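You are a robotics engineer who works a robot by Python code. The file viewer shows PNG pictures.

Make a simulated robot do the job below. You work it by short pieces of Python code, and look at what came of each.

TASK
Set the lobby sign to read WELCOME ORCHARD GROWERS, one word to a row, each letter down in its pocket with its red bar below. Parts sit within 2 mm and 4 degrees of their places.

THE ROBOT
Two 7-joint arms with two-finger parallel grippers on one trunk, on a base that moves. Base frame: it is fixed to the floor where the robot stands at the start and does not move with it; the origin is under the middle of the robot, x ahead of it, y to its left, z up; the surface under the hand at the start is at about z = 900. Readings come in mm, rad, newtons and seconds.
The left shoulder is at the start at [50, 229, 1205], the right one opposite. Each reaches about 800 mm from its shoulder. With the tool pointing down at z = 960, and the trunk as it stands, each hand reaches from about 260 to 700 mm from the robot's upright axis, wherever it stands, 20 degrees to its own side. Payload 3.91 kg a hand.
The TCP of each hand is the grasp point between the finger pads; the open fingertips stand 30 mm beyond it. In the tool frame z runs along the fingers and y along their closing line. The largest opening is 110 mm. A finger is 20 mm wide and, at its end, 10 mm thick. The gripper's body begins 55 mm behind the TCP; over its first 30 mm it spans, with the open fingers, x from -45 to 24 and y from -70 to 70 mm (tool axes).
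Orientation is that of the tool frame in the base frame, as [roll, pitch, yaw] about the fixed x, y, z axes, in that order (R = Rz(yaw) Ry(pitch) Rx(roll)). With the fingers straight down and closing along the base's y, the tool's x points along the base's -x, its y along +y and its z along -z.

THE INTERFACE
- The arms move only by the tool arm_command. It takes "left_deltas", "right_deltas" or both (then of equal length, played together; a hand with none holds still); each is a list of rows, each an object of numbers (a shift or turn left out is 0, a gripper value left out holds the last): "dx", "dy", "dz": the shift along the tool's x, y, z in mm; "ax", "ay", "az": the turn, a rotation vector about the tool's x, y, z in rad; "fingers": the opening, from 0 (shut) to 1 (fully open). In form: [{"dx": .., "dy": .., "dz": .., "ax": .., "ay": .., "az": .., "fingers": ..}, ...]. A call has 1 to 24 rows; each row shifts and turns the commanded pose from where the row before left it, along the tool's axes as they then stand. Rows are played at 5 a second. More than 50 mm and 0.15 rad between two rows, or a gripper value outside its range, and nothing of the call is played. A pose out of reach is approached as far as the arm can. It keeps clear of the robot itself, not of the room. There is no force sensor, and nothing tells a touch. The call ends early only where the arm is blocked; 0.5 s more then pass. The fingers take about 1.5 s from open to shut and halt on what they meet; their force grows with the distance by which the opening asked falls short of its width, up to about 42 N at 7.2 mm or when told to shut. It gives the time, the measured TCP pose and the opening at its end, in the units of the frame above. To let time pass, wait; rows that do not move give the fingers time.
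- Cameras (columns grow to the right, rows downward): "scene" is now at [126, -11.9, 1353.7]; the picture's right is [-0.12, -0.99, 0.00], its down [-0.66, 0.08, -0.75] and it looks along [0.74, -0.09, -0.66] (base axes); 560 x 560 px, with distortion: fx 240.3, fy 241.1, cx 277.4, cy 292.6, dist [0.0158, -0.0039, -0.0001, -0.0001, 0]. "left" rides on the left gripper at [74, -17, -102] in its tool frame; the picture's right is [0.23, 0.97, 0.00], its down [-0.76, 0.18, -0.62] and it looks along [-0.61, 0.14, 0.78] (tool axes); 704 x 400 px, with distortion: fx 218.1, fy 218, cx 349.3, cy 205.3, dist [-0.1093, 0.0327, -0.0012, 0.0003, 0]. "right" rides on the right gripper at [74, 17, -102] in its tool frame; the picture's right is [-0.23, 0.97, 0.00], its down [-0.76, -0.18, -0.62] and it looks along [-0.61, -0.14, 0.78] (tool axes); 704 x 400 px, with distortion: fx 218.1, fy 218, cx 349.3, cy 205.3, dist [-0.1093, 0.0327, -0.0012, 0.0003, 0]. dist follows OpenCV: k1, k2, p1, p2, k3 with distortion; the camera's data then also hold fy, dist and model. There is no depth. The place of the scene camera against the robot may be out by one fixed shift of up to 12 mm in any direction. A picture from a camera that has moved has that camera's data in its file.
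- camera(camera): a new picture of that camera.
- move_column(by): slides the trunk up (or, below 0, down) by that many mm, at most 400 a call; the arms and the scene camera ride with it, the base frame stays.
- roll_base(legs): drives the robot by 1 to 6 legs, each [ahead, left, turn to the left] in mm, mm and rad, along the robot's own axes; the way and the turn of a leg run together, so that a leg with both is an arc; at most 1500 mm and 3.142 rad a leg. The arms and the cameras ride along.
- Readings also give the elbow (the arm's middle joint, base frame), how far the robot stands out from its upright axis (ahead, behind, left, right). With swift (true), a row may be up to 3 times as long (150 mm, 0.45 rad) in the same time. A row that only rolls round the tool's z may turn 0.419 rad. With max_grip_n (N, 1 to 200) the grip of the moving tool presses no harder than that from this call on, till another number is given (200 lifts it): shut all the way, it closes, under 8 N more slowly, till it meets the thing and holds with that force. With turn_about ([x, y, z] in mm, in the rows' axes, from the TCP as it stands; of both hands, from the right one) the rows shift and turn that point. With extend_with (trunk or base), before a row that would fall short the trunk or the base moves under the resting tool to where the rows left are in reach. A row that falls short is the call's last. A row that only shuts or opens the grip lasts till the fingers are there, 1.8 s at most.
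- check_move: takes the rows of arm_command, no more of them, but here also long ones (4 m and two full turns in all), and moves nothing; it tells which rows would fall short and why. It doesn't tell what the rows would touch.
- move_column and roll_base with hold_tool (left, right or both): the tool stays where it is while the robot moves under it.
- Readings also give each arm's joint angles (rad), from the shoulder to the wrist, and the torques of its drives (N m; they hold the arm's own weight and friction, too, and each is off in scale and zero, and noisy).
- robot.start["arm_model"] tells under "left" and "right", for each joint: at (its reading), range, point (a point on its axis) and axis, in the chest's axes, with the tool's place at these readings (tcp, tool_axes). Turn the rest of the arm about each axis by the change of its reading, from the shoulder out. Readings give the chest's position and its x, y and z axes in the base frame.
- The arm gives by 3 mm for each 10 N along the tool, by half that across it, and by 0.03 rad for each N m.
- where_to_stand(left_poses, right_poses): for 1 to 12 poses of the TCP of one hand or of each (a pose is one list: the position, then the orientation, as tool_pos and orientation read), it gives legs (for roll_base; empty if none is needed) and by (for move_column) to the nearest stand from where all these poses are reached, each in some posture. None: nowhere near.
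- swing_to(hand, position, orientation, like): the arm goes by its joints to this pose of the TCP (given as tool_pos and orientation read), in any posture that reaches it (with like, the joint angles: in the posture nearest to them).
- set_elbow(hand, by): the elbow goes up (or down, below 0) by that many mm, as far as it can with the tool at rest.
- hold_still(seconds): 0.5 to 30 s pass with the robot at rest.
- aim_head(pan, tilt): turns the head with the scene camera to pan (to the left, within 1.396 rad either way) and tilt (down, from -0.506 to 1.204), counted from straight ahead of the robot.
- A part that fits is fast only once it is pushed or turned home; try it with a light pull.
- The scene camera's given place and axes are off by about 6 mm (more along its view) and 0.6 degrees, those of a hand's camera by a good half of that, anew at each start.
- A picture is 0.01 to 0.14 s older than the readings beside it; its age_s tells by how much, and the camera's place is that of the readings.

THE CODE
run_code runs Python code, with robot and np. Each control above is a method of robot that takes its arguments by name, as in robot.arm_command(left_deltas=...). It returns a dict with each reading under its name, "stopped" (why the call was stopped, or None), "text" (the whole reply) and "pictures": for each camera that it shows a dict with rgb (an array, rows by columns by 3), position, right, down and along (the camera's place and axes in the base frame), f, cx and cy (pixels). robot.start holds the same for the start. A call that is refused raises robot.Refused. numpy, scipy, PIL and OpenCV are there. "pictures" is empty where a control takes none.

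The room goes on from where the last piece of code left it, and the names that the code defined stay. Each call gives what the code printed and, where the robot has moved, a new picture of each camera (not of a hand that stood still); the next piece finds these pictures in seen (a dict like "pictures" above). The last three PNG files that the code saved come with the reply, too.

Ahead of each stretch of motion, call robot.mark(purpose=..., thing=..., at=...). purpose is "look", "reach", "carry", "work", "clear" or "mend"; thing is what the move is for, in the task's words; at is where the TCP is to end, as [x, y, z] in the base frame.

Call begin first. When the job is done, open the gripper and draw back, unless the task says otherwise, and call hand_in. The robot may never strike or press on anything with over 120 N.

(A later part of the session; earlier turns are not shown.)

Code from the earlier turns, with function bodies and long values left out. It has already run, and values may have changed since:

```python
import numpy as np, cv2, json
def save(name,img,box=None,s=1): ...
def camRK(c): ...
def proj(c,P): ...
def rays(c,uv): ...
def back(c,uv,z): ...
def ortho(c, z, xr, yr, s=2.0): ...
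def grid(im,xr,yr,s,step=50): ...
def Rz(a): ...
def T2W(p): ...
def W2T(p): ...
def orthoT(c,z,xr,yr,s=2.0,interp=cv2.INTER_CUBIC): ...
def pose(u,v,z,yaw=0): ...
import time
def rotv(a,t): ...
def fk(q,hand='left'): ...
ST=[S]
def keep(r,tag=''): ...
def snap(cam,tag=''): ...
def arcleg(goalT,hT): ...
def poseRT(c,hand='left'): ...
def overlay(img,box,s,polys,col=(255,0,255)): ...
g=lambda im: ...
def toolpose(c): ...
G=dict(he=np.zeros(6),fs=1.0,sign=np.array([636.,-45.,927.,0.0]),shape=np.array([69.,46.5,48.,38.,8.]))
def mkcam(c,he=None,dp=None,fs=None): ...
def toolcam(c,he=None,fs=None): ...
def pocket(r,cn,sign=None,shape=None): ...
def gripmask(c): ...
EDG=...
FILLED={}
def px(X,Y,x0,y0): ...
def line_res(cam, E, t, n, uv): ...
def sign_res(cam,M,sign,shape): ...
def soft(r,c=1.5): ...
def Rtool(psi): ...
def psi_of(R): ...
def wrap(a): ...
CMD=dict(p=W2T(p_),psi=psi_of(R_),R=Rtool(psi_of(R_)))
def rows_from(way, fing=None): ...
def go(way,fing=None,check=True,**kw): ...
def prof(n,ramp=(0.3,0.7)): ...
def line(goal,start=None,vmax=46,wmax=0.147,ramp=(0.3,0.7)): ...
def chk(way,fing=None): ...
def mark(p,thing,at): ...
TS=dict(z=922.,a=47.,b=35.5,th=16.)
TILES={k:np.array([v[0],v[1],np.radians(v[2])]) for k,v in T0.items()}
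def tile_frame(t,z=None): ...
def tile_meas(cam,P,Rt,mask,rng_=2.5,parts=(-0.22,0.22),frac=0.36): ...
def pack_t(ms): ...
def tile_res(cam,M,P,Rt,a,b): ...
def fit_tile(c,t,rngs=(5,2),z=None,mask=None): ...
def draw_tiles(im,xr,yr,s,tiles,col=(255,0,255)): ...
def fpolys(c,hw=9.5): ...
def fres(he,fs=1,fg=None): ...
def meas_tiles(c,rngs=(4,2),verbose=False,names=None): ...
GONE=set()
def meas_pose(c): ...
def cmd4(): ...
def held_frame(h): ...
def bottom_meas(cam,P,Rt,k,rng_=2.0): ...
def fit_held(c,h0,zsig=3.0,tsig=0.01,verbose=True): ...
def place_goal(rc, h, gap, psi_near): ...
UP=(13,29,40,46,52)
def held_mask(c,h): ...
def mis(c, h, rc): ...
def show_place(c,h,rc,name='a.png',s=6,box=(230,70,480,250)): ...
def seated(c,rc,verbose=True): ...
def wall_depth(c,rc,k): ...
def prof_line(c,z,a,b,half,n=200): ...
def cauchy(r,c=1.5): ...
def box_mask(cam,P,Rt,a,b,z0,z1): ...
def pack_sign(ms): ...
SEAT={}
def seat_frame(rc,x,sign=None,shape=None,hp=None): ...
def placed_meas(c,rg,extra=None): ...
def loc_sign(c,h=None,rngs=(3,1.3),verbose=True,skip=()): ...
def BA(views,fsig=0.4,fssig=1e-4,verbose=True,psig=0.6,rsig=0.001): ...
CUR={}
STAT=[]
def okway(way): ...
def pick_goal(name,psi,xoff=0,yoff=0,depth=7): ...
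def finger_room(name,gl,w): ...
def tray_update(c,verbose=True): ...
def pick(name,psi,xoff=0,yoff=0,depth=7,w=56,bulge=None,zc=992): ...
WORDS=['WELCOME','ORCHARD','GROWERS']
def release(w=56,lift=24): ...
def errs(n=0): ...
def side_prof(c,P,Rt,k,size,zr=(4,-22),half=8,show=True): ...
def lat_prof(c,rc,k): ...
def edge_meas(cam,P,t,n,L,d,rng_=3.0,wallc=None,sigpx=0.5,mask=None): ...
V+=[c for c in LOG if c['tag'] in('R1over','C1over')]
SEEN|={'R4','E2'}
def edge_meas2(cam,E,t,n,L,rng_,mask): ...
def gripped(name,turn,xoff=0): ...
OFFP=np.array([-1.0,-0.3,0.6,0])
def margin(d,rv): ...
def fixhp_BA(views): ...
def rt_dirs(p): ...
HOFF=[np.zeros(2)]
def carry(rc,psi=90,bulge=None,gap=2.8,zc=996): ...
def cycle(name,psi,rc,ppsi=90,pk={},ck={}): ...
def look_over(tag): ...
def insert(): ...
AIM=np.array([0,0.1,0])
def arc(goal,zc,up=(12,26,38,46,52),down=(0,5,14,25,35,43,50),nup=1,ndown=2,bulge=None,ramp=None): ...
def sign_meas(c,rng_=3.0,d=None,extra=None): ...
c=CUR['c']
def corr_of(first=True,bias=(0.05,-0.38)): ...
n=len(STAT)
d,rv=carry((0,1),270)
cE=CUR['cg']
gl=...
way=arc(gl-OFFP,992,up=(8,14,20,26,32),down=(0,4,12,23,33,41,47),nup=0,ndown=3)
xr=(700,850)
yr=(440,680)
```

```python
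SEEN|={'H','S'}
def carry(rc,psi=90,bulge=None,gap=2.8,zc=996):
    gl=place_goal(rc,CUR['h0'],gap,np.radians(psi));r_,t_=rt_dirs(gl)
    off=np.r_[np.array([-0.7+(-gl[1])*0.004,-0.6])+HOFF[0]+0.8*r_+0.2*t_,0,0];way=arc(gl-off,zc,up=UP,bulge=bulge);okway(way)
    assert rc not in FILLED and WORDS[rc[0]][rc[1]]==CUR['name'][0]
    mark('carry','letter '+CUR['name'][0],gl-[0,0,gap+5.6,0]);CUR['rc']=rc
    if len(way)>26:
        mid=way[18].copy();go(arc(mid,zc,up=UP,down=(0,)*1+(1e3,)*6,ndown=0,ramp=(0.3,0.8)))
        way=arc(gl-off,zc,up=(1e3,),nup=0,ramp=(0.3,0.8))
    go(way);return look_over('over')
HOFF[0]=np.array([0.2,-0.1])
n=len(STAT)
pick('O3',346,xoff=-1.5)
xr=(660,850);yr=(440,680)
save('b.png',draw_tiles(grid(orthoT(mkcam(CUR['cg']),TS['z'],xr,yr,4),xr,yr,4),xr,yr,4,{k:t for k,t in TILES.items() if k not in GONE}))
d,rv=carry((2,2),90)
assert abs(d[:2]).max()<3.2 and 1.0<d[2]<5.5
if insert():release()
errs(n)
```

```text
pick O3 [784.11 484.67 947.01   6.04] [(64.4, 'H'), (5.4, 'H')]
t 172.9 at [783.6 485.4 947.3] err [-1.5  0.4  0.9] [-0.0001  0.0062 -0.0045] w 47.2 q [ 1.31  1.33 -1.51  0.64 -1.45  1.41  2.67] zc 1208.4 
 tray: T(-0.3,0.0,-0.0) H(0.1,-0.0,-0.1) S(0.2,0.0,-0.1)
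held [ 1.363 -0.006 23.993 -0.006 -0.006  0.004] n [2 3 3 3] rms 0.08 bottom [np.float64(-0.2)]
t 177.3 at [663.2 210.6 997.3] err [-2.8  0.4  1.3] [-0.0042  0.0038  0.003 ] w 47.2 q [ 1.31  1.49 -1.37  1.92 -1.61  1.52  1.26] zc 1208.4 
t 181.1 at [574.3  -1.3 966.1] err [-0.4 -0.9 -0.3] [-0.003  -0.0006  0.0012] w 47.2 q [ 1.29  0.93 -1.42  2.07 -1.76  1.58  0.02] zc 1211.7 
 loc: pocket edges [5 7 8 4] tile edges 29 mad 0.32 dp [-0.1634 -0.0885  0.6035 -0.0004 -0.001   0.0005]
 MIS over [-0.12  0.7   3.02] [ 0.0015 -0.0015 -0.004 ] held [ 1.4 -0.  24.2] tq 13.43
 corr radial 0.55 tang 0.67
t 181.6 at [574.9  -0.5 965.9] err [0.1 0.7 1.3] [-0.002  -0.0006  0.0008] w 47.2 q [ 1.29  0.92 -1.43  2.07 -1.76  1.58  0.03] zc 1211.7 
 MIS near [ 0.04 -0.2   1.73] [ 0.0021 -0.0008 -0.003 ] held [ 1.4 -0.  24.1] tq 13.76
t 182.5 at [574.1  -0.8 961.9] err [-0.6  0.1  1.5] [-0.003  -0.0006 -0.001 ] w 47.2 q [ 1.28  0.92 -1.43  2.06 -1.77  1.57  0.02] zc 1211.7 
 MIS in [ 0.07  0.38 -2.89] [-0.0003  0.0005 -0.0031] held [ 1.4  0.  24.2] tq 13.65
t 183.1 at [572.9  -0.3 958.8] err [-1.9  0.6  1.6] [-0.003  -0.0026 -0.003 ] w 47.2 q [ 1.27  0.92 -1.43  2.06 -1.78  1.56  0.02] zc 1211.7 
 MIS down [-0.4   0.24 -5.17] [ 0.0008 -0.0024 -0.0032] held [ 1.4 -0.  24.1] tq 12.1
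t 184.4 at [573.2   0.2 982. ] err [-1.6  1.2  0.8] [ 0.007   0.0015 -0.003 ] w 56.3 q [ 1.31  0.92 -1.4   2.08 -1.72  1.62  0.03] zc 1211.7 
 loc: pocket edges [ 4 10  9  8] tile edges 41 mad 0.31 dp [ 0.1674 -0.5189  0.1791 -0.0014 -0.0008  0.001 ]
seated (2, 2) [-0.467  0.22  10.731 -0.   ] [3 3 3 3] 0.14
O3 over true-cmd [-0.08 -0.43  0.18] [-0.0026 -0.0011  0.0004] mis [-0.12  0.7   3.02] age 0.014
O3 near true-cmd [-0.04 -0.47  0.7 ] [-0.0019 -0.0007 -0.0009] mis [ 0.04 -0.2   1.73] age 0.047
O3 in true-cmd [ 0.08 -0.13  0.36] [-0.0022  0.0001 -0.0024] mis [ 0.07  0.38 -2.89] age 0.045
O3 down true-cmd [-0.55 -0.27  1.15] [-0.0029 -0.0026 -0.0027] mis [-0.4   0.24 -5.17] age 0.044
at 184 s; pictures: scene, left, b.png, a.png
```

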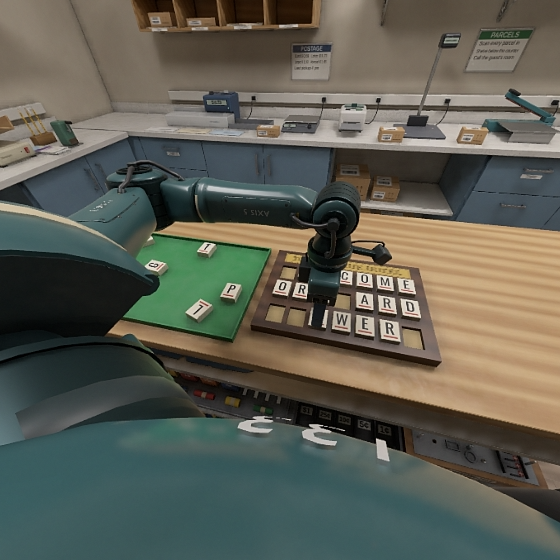

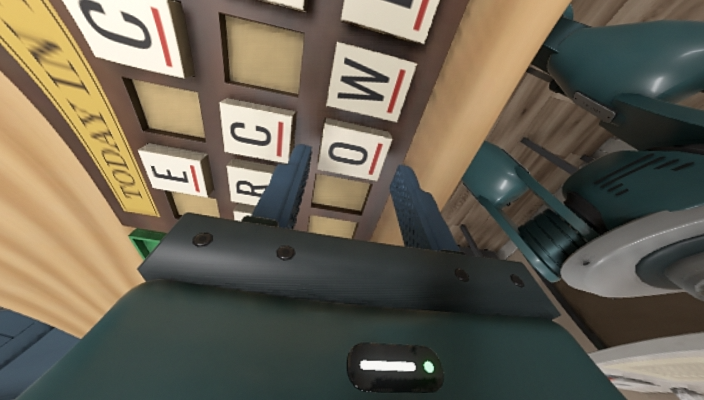

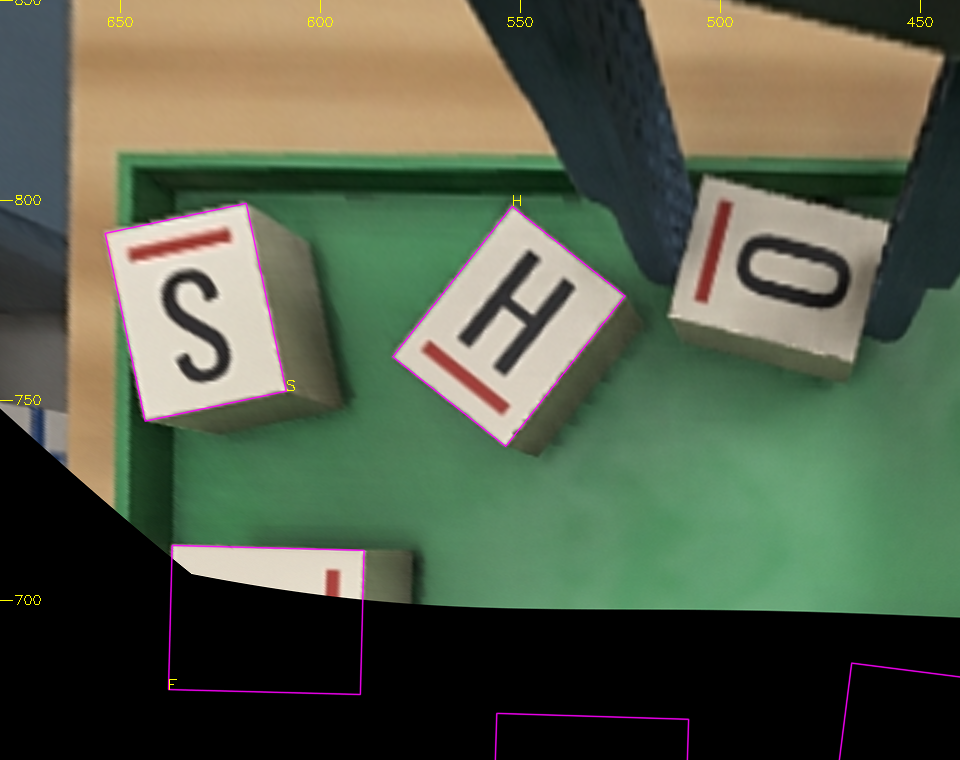

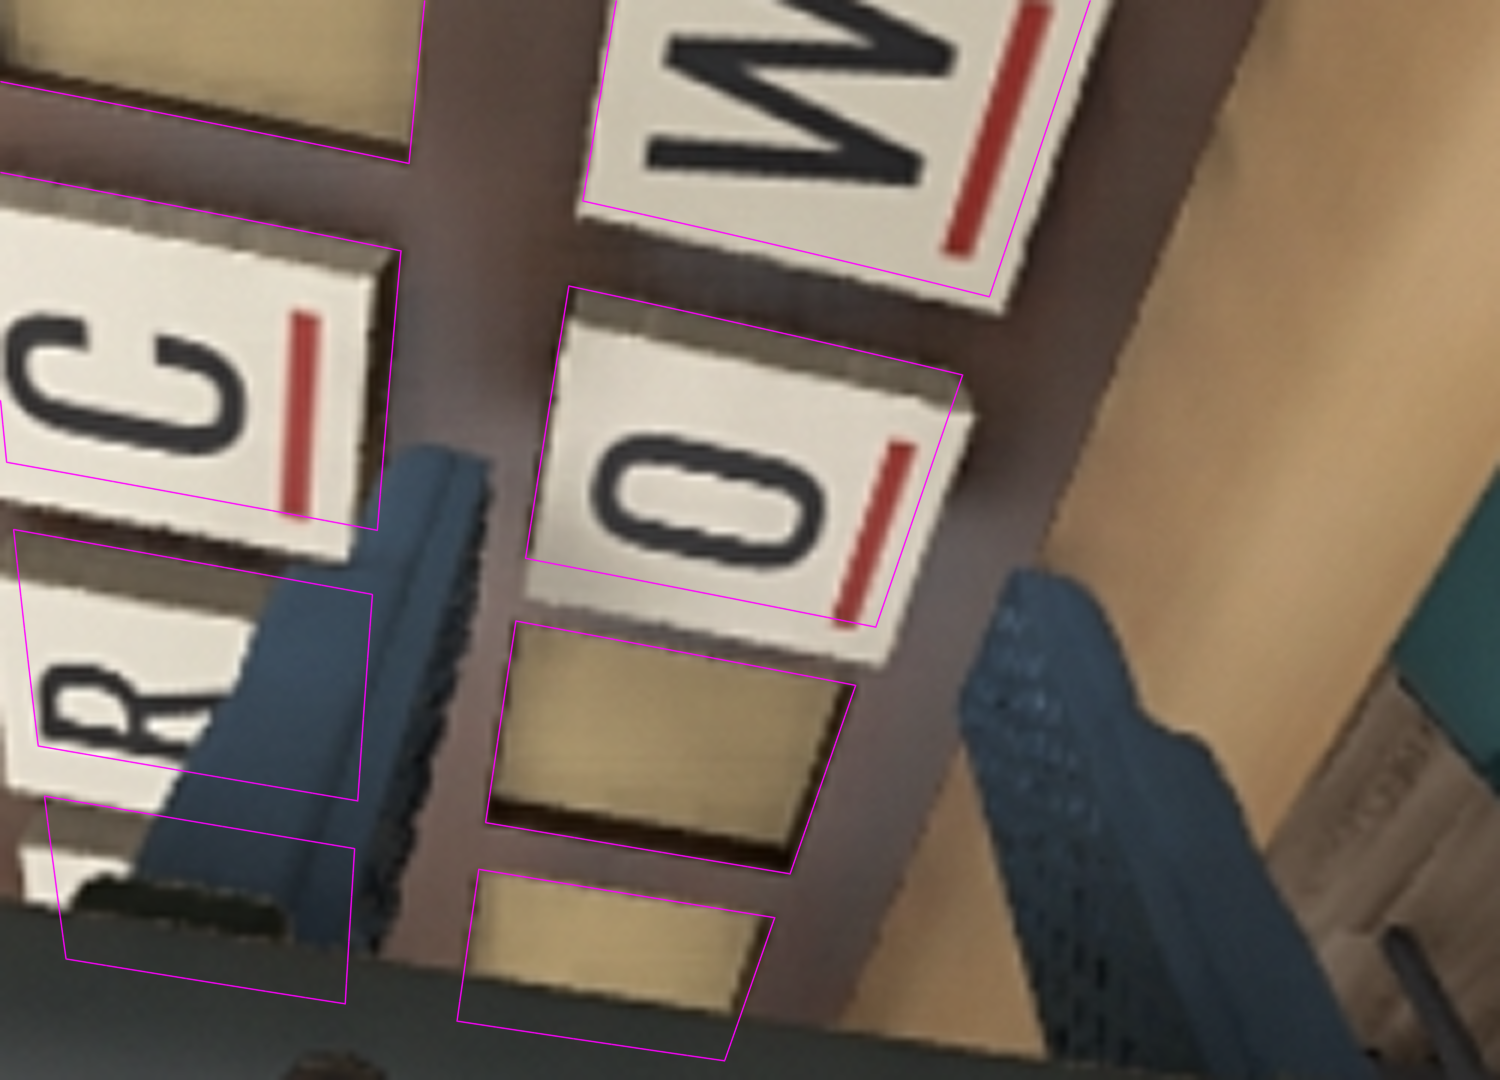

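```python
t0=time.time();BA([c for c in V if not c['tag'].endswith('over') and c['tag']!='W1in']);print(time.time()-t0,{k:v[:2].round(2).tolist() for k,v in SEAT.items()})
print(ST[0]['left_elbow'])
n=len(STAT)
HOFF[0]=np.array([0.6,-0.1])
cycle('L',71,(0,2),270,pk=dict(bulge=(15,0)),ck=dict(bulge=(20,20)))
errs(n)
```

```text
he [-5.1683 -2.0813  1.6014 -0.0074  0.0007  0.0057  1.0001] 
 sd [0.1408 0.1034 0.509  0.0002 0.0003 0.0005 0.0001] 
sign [643.2166 -50.3949 923.3175  -0.0086  69.0897  47.0353  49.123   37.091 ] 
 sd [0.119 0.133 0.507 0.    0.043 0.026 0.034 0.028] 
fg,tile,hp [  9.46   1.28  29.98 923.6   47.99  36.04  11.15] [0.11 0.14 0.4  0.52 0.03 0.02 0.04] mad 0.36
25.881282329559326 {(2, 3): [0.53, -0.63], (2, 5): [-0.42, -0.59], (1, 2): [0.39, -0.46], (0, 6): [0.18, -0.02], (1, 6): [-0.09, -0.23], (1, 4): [-0.4, 0.3], (1, 5): [-0.51, 0.11], (0, 5): [0.16, 0.17], (2, 4): [0.45, 0.04], (0, 4): [0.16, 0.04], (0, 3): [-0.49, -0.22], (1, 1): [0.41, 0.1], (1, 0): [0.07, 0.19], (0, 1): [0.22, 0.23], (2, 2): [-0.37, 0.04]}
[633.2, 74.4, 1159.6]
pick L [549.43 262.06 946.6    1.23] [(15.3, 'P'), (81.4, 'P')]
t 187.9 at [549.6 261.7 945.4] err [-0.8 -0.7 -0.6] [0.0018 0.0021 0.0025] w 47.2 q [ 1.18  1.86 -1.53  2.3  -1.71  1.25 -0.97] zc 1208.8 
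 tray: P(0.4,0.1,0.0)
held [-0.445  0.105 22.936  3.142 -0.005  0.001] n [3 2 3 3] rms 0.08 bottom [np.float64(-0.08), np.float64(-0.02), np.float64(-0.02)]
t 192.4 at [679.6  93.  995.4] err [-1.7  1.  -0.6] [0.0008 0.0017 0.0006] w 47.2 q [ 1.35  1.14 -1.36  1.82 -1.66  1.6   1.68] zc 1209.3 
t 195.0 at [710.    0.1 964.4] err [-2.1  2.3 -0.9] [-0.003   0.0006  0.0013] w 47.2 q [ 1.33  0.82 -1.39  1.54 -1.73  1.57  2.74] zc 1209.1 
 loc: pocket edges [5 5 0 6] tile edges 37 mad 0.51 dp [ 0.7855 -0.4484  0.2967  0.0013 -0.0006  0.0007]
 MIS over [-1.6   2.    2.53] [-0.0055 -0.0001  0.0038] held [-0.7  0.2 23.2] tq 17.74
 corr radial 1.91 tang 1.12
t 195.7 at [712.3  -3.8 964.2] err [-1.2  0.2  0.3] [-0.003   0.0006  0.0036] w 47.2 q [ 1.33  0.81 -1.39  1.52 -1.74  1.57  2.73] zc 1209.1 
 MIS near [ 0.18 -0.78  1.13] [-0.0048  0.0006  0.0025] held [-0.7  0.2 23.2] tq 17.31
t 196.6 at [712.   -2.4 962.2] err [-1.3  0.9  1.9] [-0.003   0.0006  0.0051] w 47.2 q [ 1.33  0.81 -1.39  1.52 -1.74  1.56  2.73] zc 1209.1 
 MIS in [ 0.02  0.04 -1.56] [-0.0046  0.0008  0.0013] held [-0.6  0.2 23.1] tq 17.24
t 197.1 at [712.   -3.7 957. ] err [-1.3 -0.4  1.2] [-0.001  -0.0006  0.0051] w 47.2 q [ 1.32  0.81 -1.39  1.52 -1.74  1.56  2.73] zc 1209.1 
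 MIS down [-0.07  0.03 -5.5 ] [-0.0035 -0.0007  0.0003] held [-0.6  0.2 23.1] tq 15.59
t 198.4 at [713.5  -1.5 980.3] err [0.2 1.8 0.5] [-0.001  -0.0006  0.0051] w 56.5 q [ 1.36  0.82 -1.37  1.53 -1.72  1.6   2.73] zc 1209.1 
 loc: pocket edges [5 5 1 6] tile edges 53 mad 0.38 dp [ 0.3327  0.1869 -0.0202  0.001  -0.0003 -0.001 ]
seated (0, 2) [-0.17   0.323 10.952 -0.   ] [3 3 3 3] 0.09
L over true-cmd [-1.18  1.06 -0.24] [-0.0017 -0.0002  0.0004] mis [-1.6   2.    2.53] age 0.024
L near true-cmd [-0.75  0.01 -0.29] [-0.0007  0.0004  0.0016] mis [ 0.18 -0.78  1.13] age 0.023
L in true-cmd [-0.73  0.09  0.61] [-0.0007  0.0008  0.0036] mis [ 0.02  0.04 -1.56] age 0.021
L down true-cmd [-0.87  0.05  1.18] [ 0.0002 -0.0005  0.0036] mis [-0.07  0.03 -5.5 ] age 0.02
at 198 s; pictures: scene, left, a.png
```

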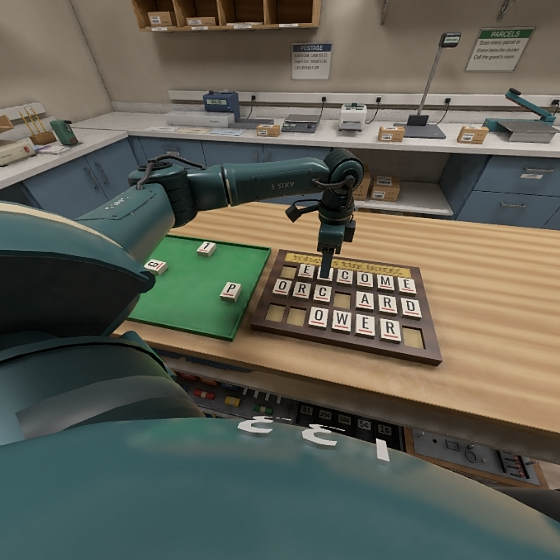

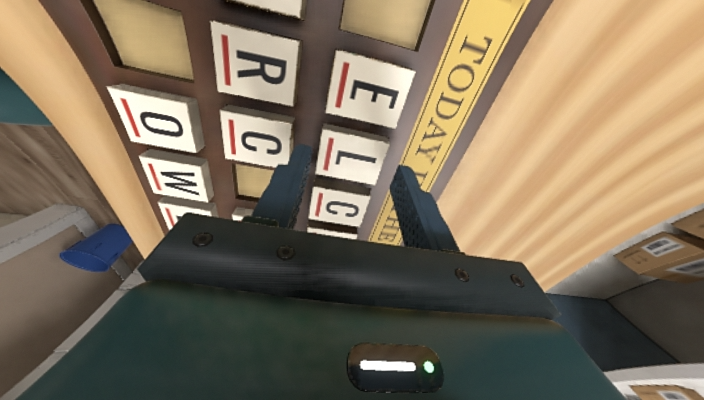

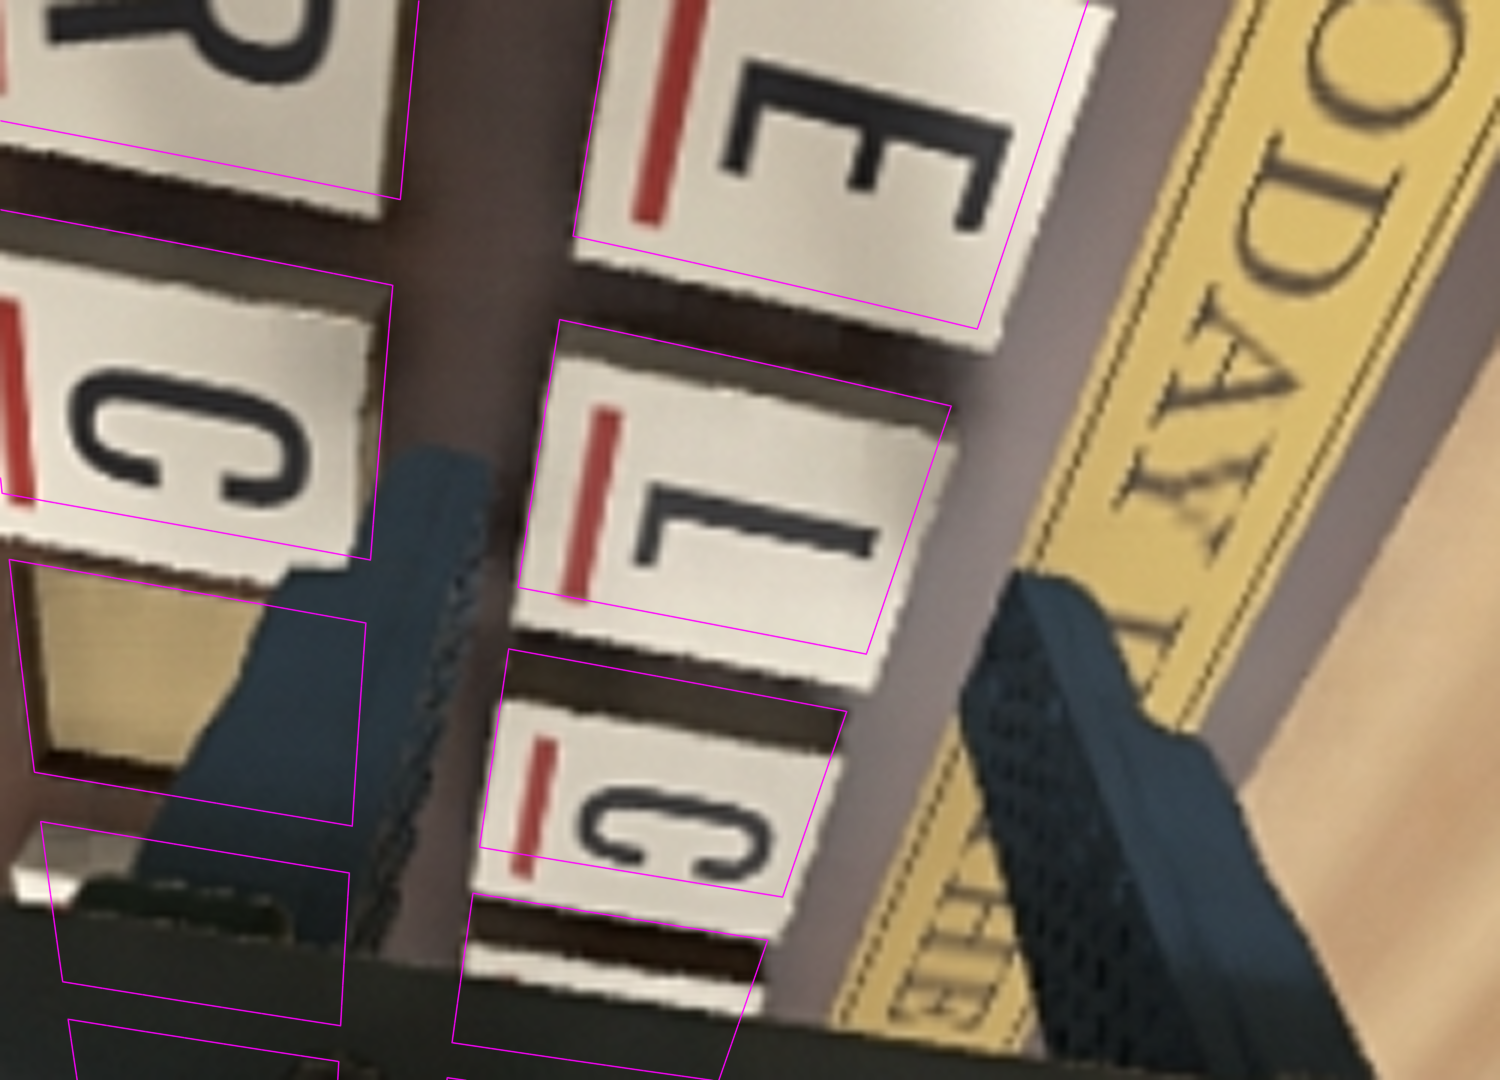

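```python
n=len(STAT)
HOFF[0]=np.array([0.2,-0.1])
cycle('R4',225,(2,1),pk=dict(depth=5.8,xoff=-3,yoff=0.7),ck=dict(bulge=(25,0)))
cycle('G',173,(2,0))
errs(n)
```

```text
pick R4 [592.68 619.75 947.8    3.93] [(67.8, 'U'), (35.6, 'W2')]
t 203.4 at [593.1 620.3 947.3] err [-0.6  0.3  0.1] [0.0039 0.0012 0.0021] w 47.3 q [ 1.33  1.93 -1.75  1.09 -1.3   1.26  0.37] zc 1206.9 
 tray: T(0.0,0.6,-0.2) W2(-0.4,0.5,0.4) F(0.1,-0.2,-0.1)
held [ 2.253  0.032 23.717  0.005 -0.     0.   ] n [1 1 3 3] rms 0.06 bottom [np.float64(-0.14)]
t 208.2 at [573.1  48.5 966.6] err [-1.9  0.9  0.6] [-0.     -0.0016  0.0019] w 47.3 q [ 1.26  1.1  -1.4   2.16 -1.75  1.56 -0.05] zc 1210.1 
 loc: pocket edges [3 4 6 0] tile edges 37 mad 0.34 dp [ 0.2504  0.2587  0.1059 -0.0003  0.001   0.0005]
 MIS over [-0.64  2.36  3.24] [-0.0035 -0.0001 -0.0015] held [ 2.   0.  24.3] tq 11.72
 corr radial 1.44 tang 1.93
t 208.7 at [575.   46.6 965.8] err [-0.5  1.3  1.8] [-0.     -0.0016  0.001 ] w 47.3 q [ 1.26  1.09 -1.4   2.15 -1.75  1.55 -0.05] zc 1210.1 
 MIS near [ 0.1  -0.33  1.4 ] [-0.0034  0.0001 -0.0022] held [ 2.   0.1 24.3] tq 11.88
t 209.8 at [575.6  45.6 962.1] err [ 0.1 -0.1  2. ] [-0.     -0.0016 -0.0003] w 47.3 q [ 1.25  1.09 -1.41  2.15 -1.76  1.55 -0.05] zc 1210.1 
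 MIS in [-0.06 -0.05 -2.2 ] [-0.0033 -0.0003 -0.0022] held [ 1.9  0.1 24.5] tq 12.12
t 210.3 at [574.2  46.1 959.4] err [-1.2  0.5  3.2] [-0.002  -0.0036  0.0017] w 47.3 q [ 1.24  1.09 -1.41  2.15 -1.77  1.54 -0.05] zc 1210.2 
 MIS down [ 0.12 -0.32 -5.2 ] [-0.0037 -0.0037 -0.0004] held [ 2.   0.1 24.2] tq 10.61
t 211.6 at [574.9  46.4 981.6] err [-0.5  0.8  1.4] [-0.     -0.0036  0.0017] w 56.3 q [ 1.3   1.09 -1.41  2.16 -1.72  1.57 -0.04] zc 1212.2 
 loc: pocket edges [5 6 7 0] tile edges 48 mad 0.3 dp [-0.3379 -0.0455  0.1191 -0.001   0.     -0.0001]
seated (2, 1) [-0.026 -0.194 10.532  0.003] [3 3 3 3] 0.13
pick G [663.   445.69 946.6    3.02] [(22.8, 'W2'), (86.7, 'T')]
t 216.2 at [663.8 448.1 946.8] err [-0.2  2.1  0.8] [-0.0005 -0.0009  0.0036] w 47.5 q [ 1.15  1.82 -1.48  1.53 -1.45  1.26  0.04] zc 1201.7 
 tray: P(0.1,-0.0,0.1) W2(-0.1,0.3,0.3) F(0.1,-0.2,0.1)
held [ 0.119  0.245 23.047  0.006 -0.006 -0.002] n [3 1 2 3] rms 0.15 bottom [np.float64(-0.2), np.float64(-0.14), np.float64(-0.02)]
t 219.7 at [574.3  93.2 965.8] err [-1.2  0.8  0.4] [0.001  0.0006 0.0049] w 47.5 q [ 1.24  1.26 -1.39  2.22 -1.73  1.53 -0.15] zc 1206.4 
 loc: pocket edges [3 3 3 5] tile edges 27 mad 0.29 dp [ 0.316   0.3832 -0.011  -0.      0.0007 -0.0008]
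 MIS over [-0.62  2.45  3.41] [ 0.0063 -0.0014  0.0048] held [-0.   0.1 23.3] tq 10.57
 corr radial 1.19 tang 2.19
t 220.3 at [576.   91.4 964.9] err [-0.   1.4  1.7] [0.001  0.0006 0.0008] w 47.5 q [ 1.24  1.25 -1.39  2.21 -1.74  1.53 -0.15] zc 1206.4 
 MIS near [-0.03 -0.21  1.28] [ 0.0058 -0.0004 -0.0058] held [-0.   0.2 23.3] tq 10.22
t 221.2 at [575.6  91.6 960.1] err [-0.4  1.3  0.7] [ 0.002  -0.0004  0.0043] w 47.5 q [ 1.23  1.25 -1.4   2.21 -1.75  1.52 -0.14] zc 1206.4 
 MIS in [ 0.   -0.07 -2.98] [ 0.0048 -0.0004  0.0034] held [ 0.   0.1 23.2] tq 10.41
t 221.7 at [574.2  92.4 956.9] err [-1.8  2.1  0.6] [-0.     -0.0004  0.0043] w 47.5 q [ 1.22  1.25 -1.4   2.21 -1.75  1.51 -0.14] zc 1206.4 
 MIS down [ 0.05 -0.12 -5.44] [ 0.0025 -0.0012  0.004 ] held [-0.   0.1 23.2] tq 9.73
t 223.0 at [574.3  92.1 981. ] err [-1.7  1.9  0.7] [-0.     -0.0016  0.0043] w 56.1 q [ 1.26  1.26 -1.36  2.22 -1.69  1.57 -0.14] zc 1206.4 
 loc: pocket edges [3 3 3 3] tile edges 37 mad 0.27 dp [ 0.4759  0.064   0.527  -0.0003  0.0002 -0.0017]
seated (2, 0) [ 0.057 -0.193 10.684  0.004] [3 3 3 3] 0.1
R4 over true-cmd [-0.66  1.15  0.8 ] [-0.0021 -0.0017  0.0023] mis [-0.64  2.36  3.24] age 0.018
R4 near true-cmd [-0.43  0.75  1.03] [-0.0019 -0.0011  0.0011] mis [ 0.1  -0.33  1.4 ] age 0.034
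R4 in true-cmd [-0.42  0.56  1.48] [-0.0014 -0.0007  0.0001] mis [-0.06 -0.05 -2.2 ] age 0.016
R4 down true-cmd [-0.45  0.39  2.13] [-0.0029 -0.0038  0.0007] mis [ 0.12 -0.32 -5.2 ] age 0.032
G over true-cmd [-0.65  1.16  0.63] [ 0.0014 -0.0006  0.0028] mis [-0.62  2.45  3.41] age 0.016
G near true-cmd [-0.55  0.94  0.74] [ 0.0011  0.0001 -0.0036] mis [-0.03 -0.21  1.28] age 0.015
G in true-cmd [-0.6   0.86  0.16] [0.001  0.     0.0022] mis [ 0.   -0.07 -2.98] age 0.047
G down true-cmd [-0.56  0.83  0.84] [-0.0005 -0.0008  0.002 ] mis [ 0.05 -0.12 -5.44] age 0.046
at 223 s; pictures: scene, left, a.png
```

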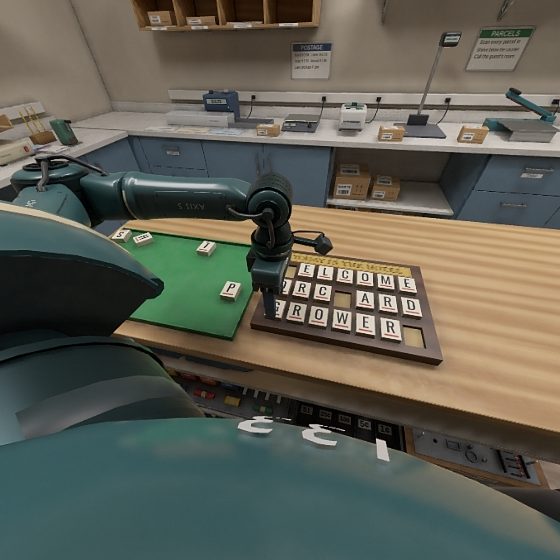

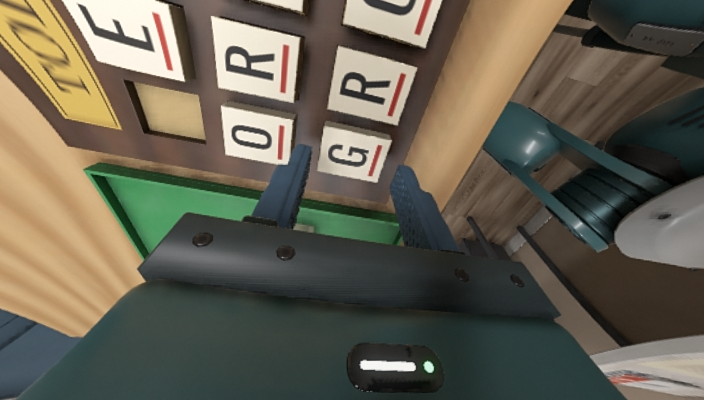

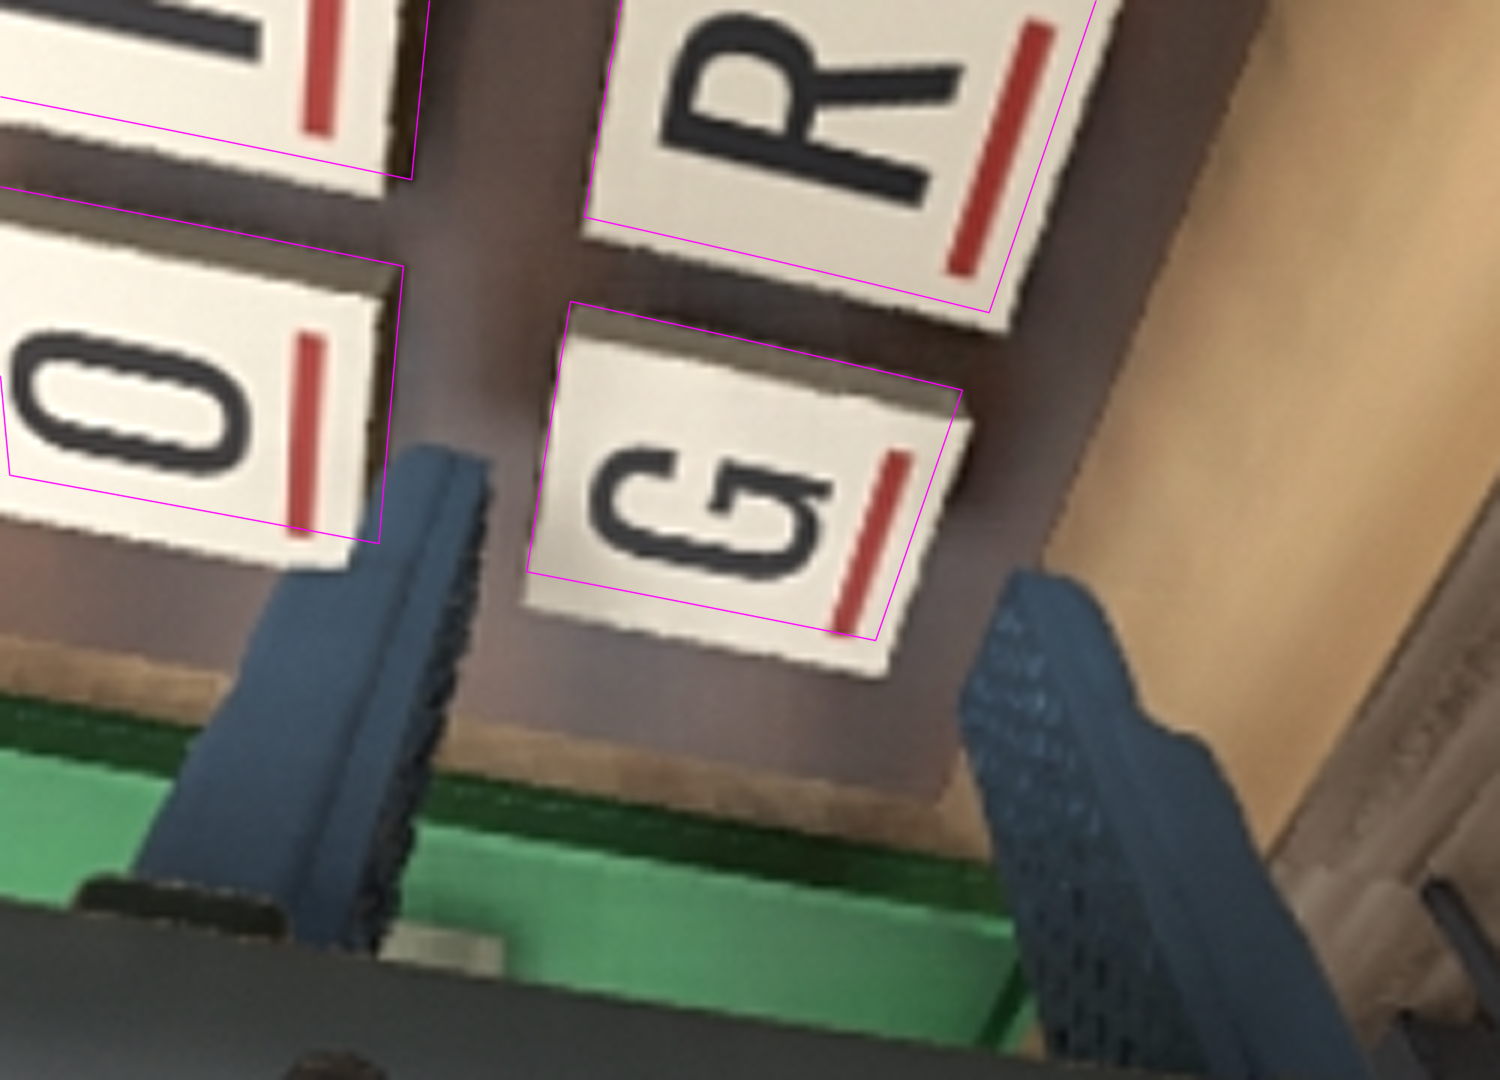

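```python
def corr_of(first=True,bias=(0,0)):
    d,rv=CUR['d'],CUR['rv'];e=-(Rz(G['sign'][3])@d)[:2]
    if not first:return np.r_[e*0.9,0,-0.6*rv[2]]
    r_,t_=rt_dirs(cmd4());a,b=e@r_,e@t_
    a=a*0.85 if a>0 else a*0.65
    b=b*0.85
    print(' corr radial %.2f tang %.2f'%(a,b));return np.r_[a*r_+b*t_,0,-0.6*rv[2]]
n=len(STAT)
HOFF[0]=np.array([0.2,1.2]);OFFP=np.array([-0.7,0.8,0.4,0])
cycle('W2',178,(0,0))
errs(n)
print(ST[0]['text'])
```

```text
pick W2 [652.49 532.59 946.6    3.11] [(22.8, 'F'), (75.9, 'U')]
t 227.4 at [651.  532.9 947.8] err [-2.2  1.1  1.6] [0.0026 0.0019 0.0028] w 47.4 q [ 1.24  1.84 -1.61  1.27 -1.37  1.25 -0.15] zc 1208.3 
 tray: P(-1.0,0.2,0.9) F(0.0,-0.0,-0.0)
held [ 1.855  0.211 23.201  0.01  -0.003 -0.002] n [3 1 1 3] rms 0.12 bottom [np.float64(-0.38), np.float64(-0.26), np.float64(-0.32)]
t 231.2 at [713.   92.2 965.5] err [-0.7  0.6 -0. ] [ 0.001   0.0006 -0.0001] w 47.1 q [ 1.31  1.08 -1.37  1.66 -1.7   1.55 -0.53] zc 1204.0 
 loc: pocket edges 0 tile edges 49 mad 0.45 dp [-0.1181 -0.2305  0.0618 -0.0005 -0.0009  0.0012]
 MIS over [-0.    0.18  3.07] [ 0.0042 -0.0008  0.0001] held [ 1.7  0.2 23.5] tq 14.46
 corr radial 0.02 tang 0.07
t 231.7 at [713.2  91.1 963.8] err [-0.4 -0.5  0.2] [0.001  0.0006 0.002 ] w 47.1 q [ 1.3   1.08 -1.37  1.66 -1.7   1.55 -0.53] zc 1204.0 
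 MIS near [-0.02  0.3   1.86] [ 0.0038 -0.0016  0.0009] held [ 1.7  0.2 23.5] tq 14.61
t 232.6 at [713.   92.7 957.1] err [-0.7  1.1  1.4] [ 0.001  -0.0016  0.002 ] w 47.1 q [ 1.29  1.08 -1.37  1.66 -1.71  1.53 -0.53] zc 1204.1 
 MIS down [-0.4   0.83 -5.49] [ 0.0031 -0.0033  0.0006] held [ 1.6  0.2 23.6] tq 11.86
t 233.9 at [711.9  92.4 979.5] err [-1.8  0.9 -0.2] [ 0.001  -0.0016  0.002 ] w 56.1 q [ 1.32  1.08 -1.35  1.67 -1.69  1.58 -0.53] zc 1204.0 
 loc: pocket edges 0 tile edges 57 mad 0.29 dp [ 0.6979  0.1754  0.4623 -0.0002 -0.0007  0.0009]
seated (0, 0) [-0.41   0.636 10.647  0.005] [3 3 3 3] 0.11
W2 over true-cmd [0.02 0.28 0.38] [ 0.0006 -0.0001  0.0008] mis [-0.    0.18  3.07] age 0.03
W2 near true-cmd [-0.04  0.46  1.07] [ 0.0003 -0.001   0.0013] mis [-0.02  0.3   1.86] age 0.029
W2 down true-cmd [-0.46  0.97  1.69] [ 0.0003 -0.0026  0.0017] mis [-0.4   0.83 -5.49] age 0.027
time_s: 233.9
left_tool_pos: [697.7, -168.8, 979.5]
left_orientation: [-3.14, 0.001, -1.947]
left_width: 56.1
left_joint angles: [1.325, 1.084, -1.351, 1.672, -1.686, 1.583, -0.531]
left_joint torques: [15.02, 2.09, 5.1, -0.34, 0.02, 0.03, 0.05]
left_elbow: [630.9, 123.8, 1169.6]
right_tool_pos: [298.8, -428.3, 1193.5]
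right_orientation: [3.14, 0.001, 2.297]
right_width: 109.8
right_joint angles: [2.016, 0.63, -1.534, 1.824, -1.141, 1.761, -1.897]
right_joint torques: [11.4, 0.12, 5.02, -2.77, -0.02, -0.02, -0.1]
right_elbow: [20.0, -526.7, 1318.5]
left joints allow a turn about the tool's z of: [2.443, -3.491]
trunk travel left (down, up): [-425.0, 78.0]
robot x, y, heading: [123.4, -48.1, -0.847]
stands out: [545.0, 295.0, 559.0, 454.0]
chest position: [125.4, -48.0, 1204.0]
chest axes: [[0.6661, -0.7459, 0.0], [0.7459, 0.6661, 0.0], [0.0, 0.0, 1.0]]
head pan, tilt: [0.7, 0.799]
at 234 s; pictures: scene, left, a.png
```

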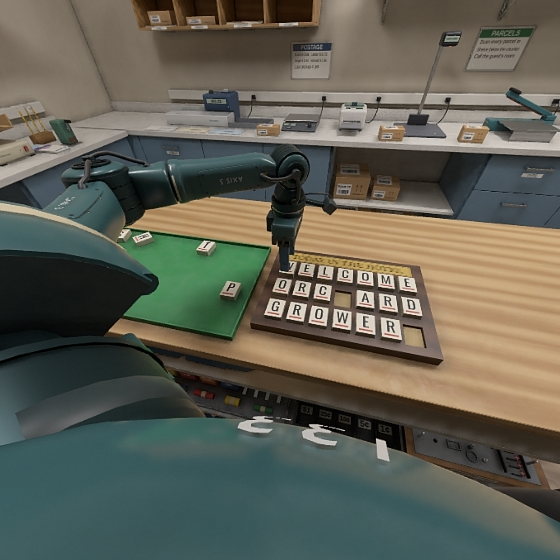

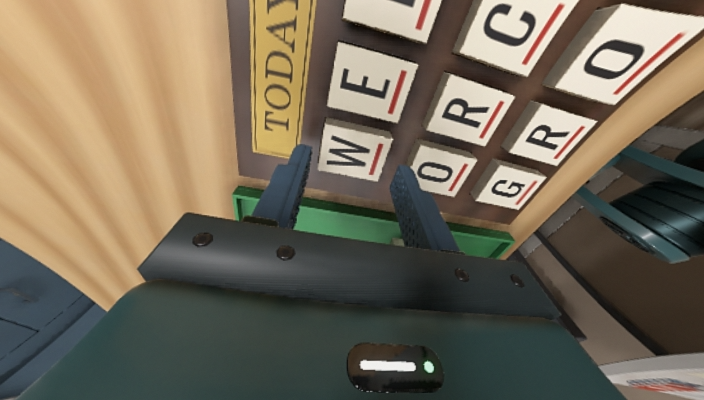

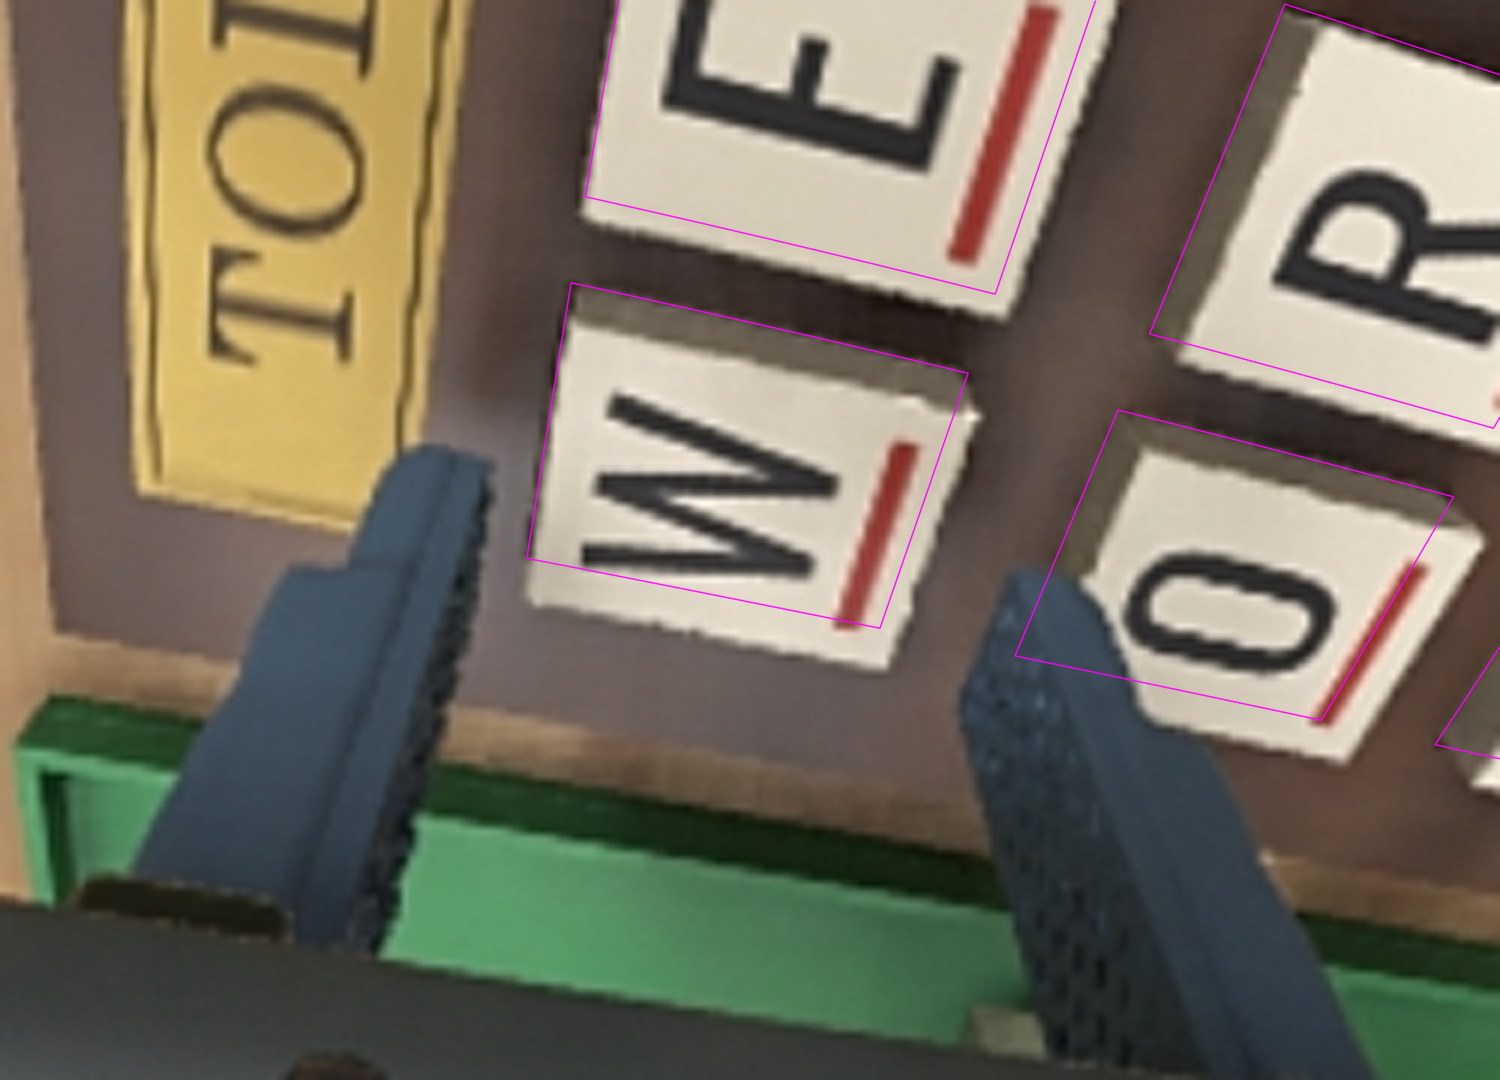

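```python
leg=arcleg((134,157),np.radians(-40));print(leg)
mark('reach','letter H',[720,116,980])
r=keep(robot.roll_base(legs=[leg]));print(r['text'])
print(W2T(r['robot x, y, heading'][:2]+[0]))
cB=snap('left','B');CMD['psi']-=np.radians(13)
loc_sign(cB,None,(2.4,2.4,1.3));mp=meas_pose(cB);print(mp,W2T(cB['left_tool_pos']))
show_place(cB,None,(0,0),s=3,box=(150,0,600,250))
```

```text
[-86.5124345773117, 132.21282494695035, -0.21765084371654098]
time_s: 236.0
left_tool_pos: [716.6, -142.6, 980.9]
left_orientation: [-3.141, 0.0, -2.166]
left_width: 56.1
left_joint angles: [1.323, 1.084, -1.351, 1.67, -1.686, 1.581, -0.532]
left_joint torques: [14.2, 2.83, 5.09, -0.2, -0.03, -0.06, 0.07]
left_elbow: [715.0, 160.0, 1169.1]
right_tool_pos: [268.7, -309.4, 1193.2]
right_orientation: [3.14, 0.002, 2.078]
right_width: 109.8
right_joint angles: [2.016, 0.63, -1.534, 1.824, -1.141, 1.761, -1.897]
right_joint torques: [11.21, 0.15, 5.05, -2.94, 0.01, -0.02, -0.09]
right_elbow: [-22.3, -342.8, 1316.7]
trunk travel left (down, up): [-424.0, 79.0]
robot x, y, heading: [182.6, 97.8, -1.067]
stands out: [545.0, 295.0, 559.0, 454.0]
chest position: [182.7, 98.7, 1204.2]
chest axes: [[0.487, -0.8734, 0.0], [0.8734, 0.487, -0.0002], [0.0002, 0.0, 1.0]]
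head pan, tilt: [0.7, 0.799]
[135.42340041 156.7421533    0.        ]
 loc: pocket edges 0 tile edges 36 mad 0.37 dp [ 0.1577 -0.2961 -1.1802 -0.0002 -0.0015 -0.0004]
[720.72216177 122.94714658 979.83028333   1.33969714] [720.10700323 123.67790383 980.9       ]
at 236 s; pictures: scene, right, left, a.png
```

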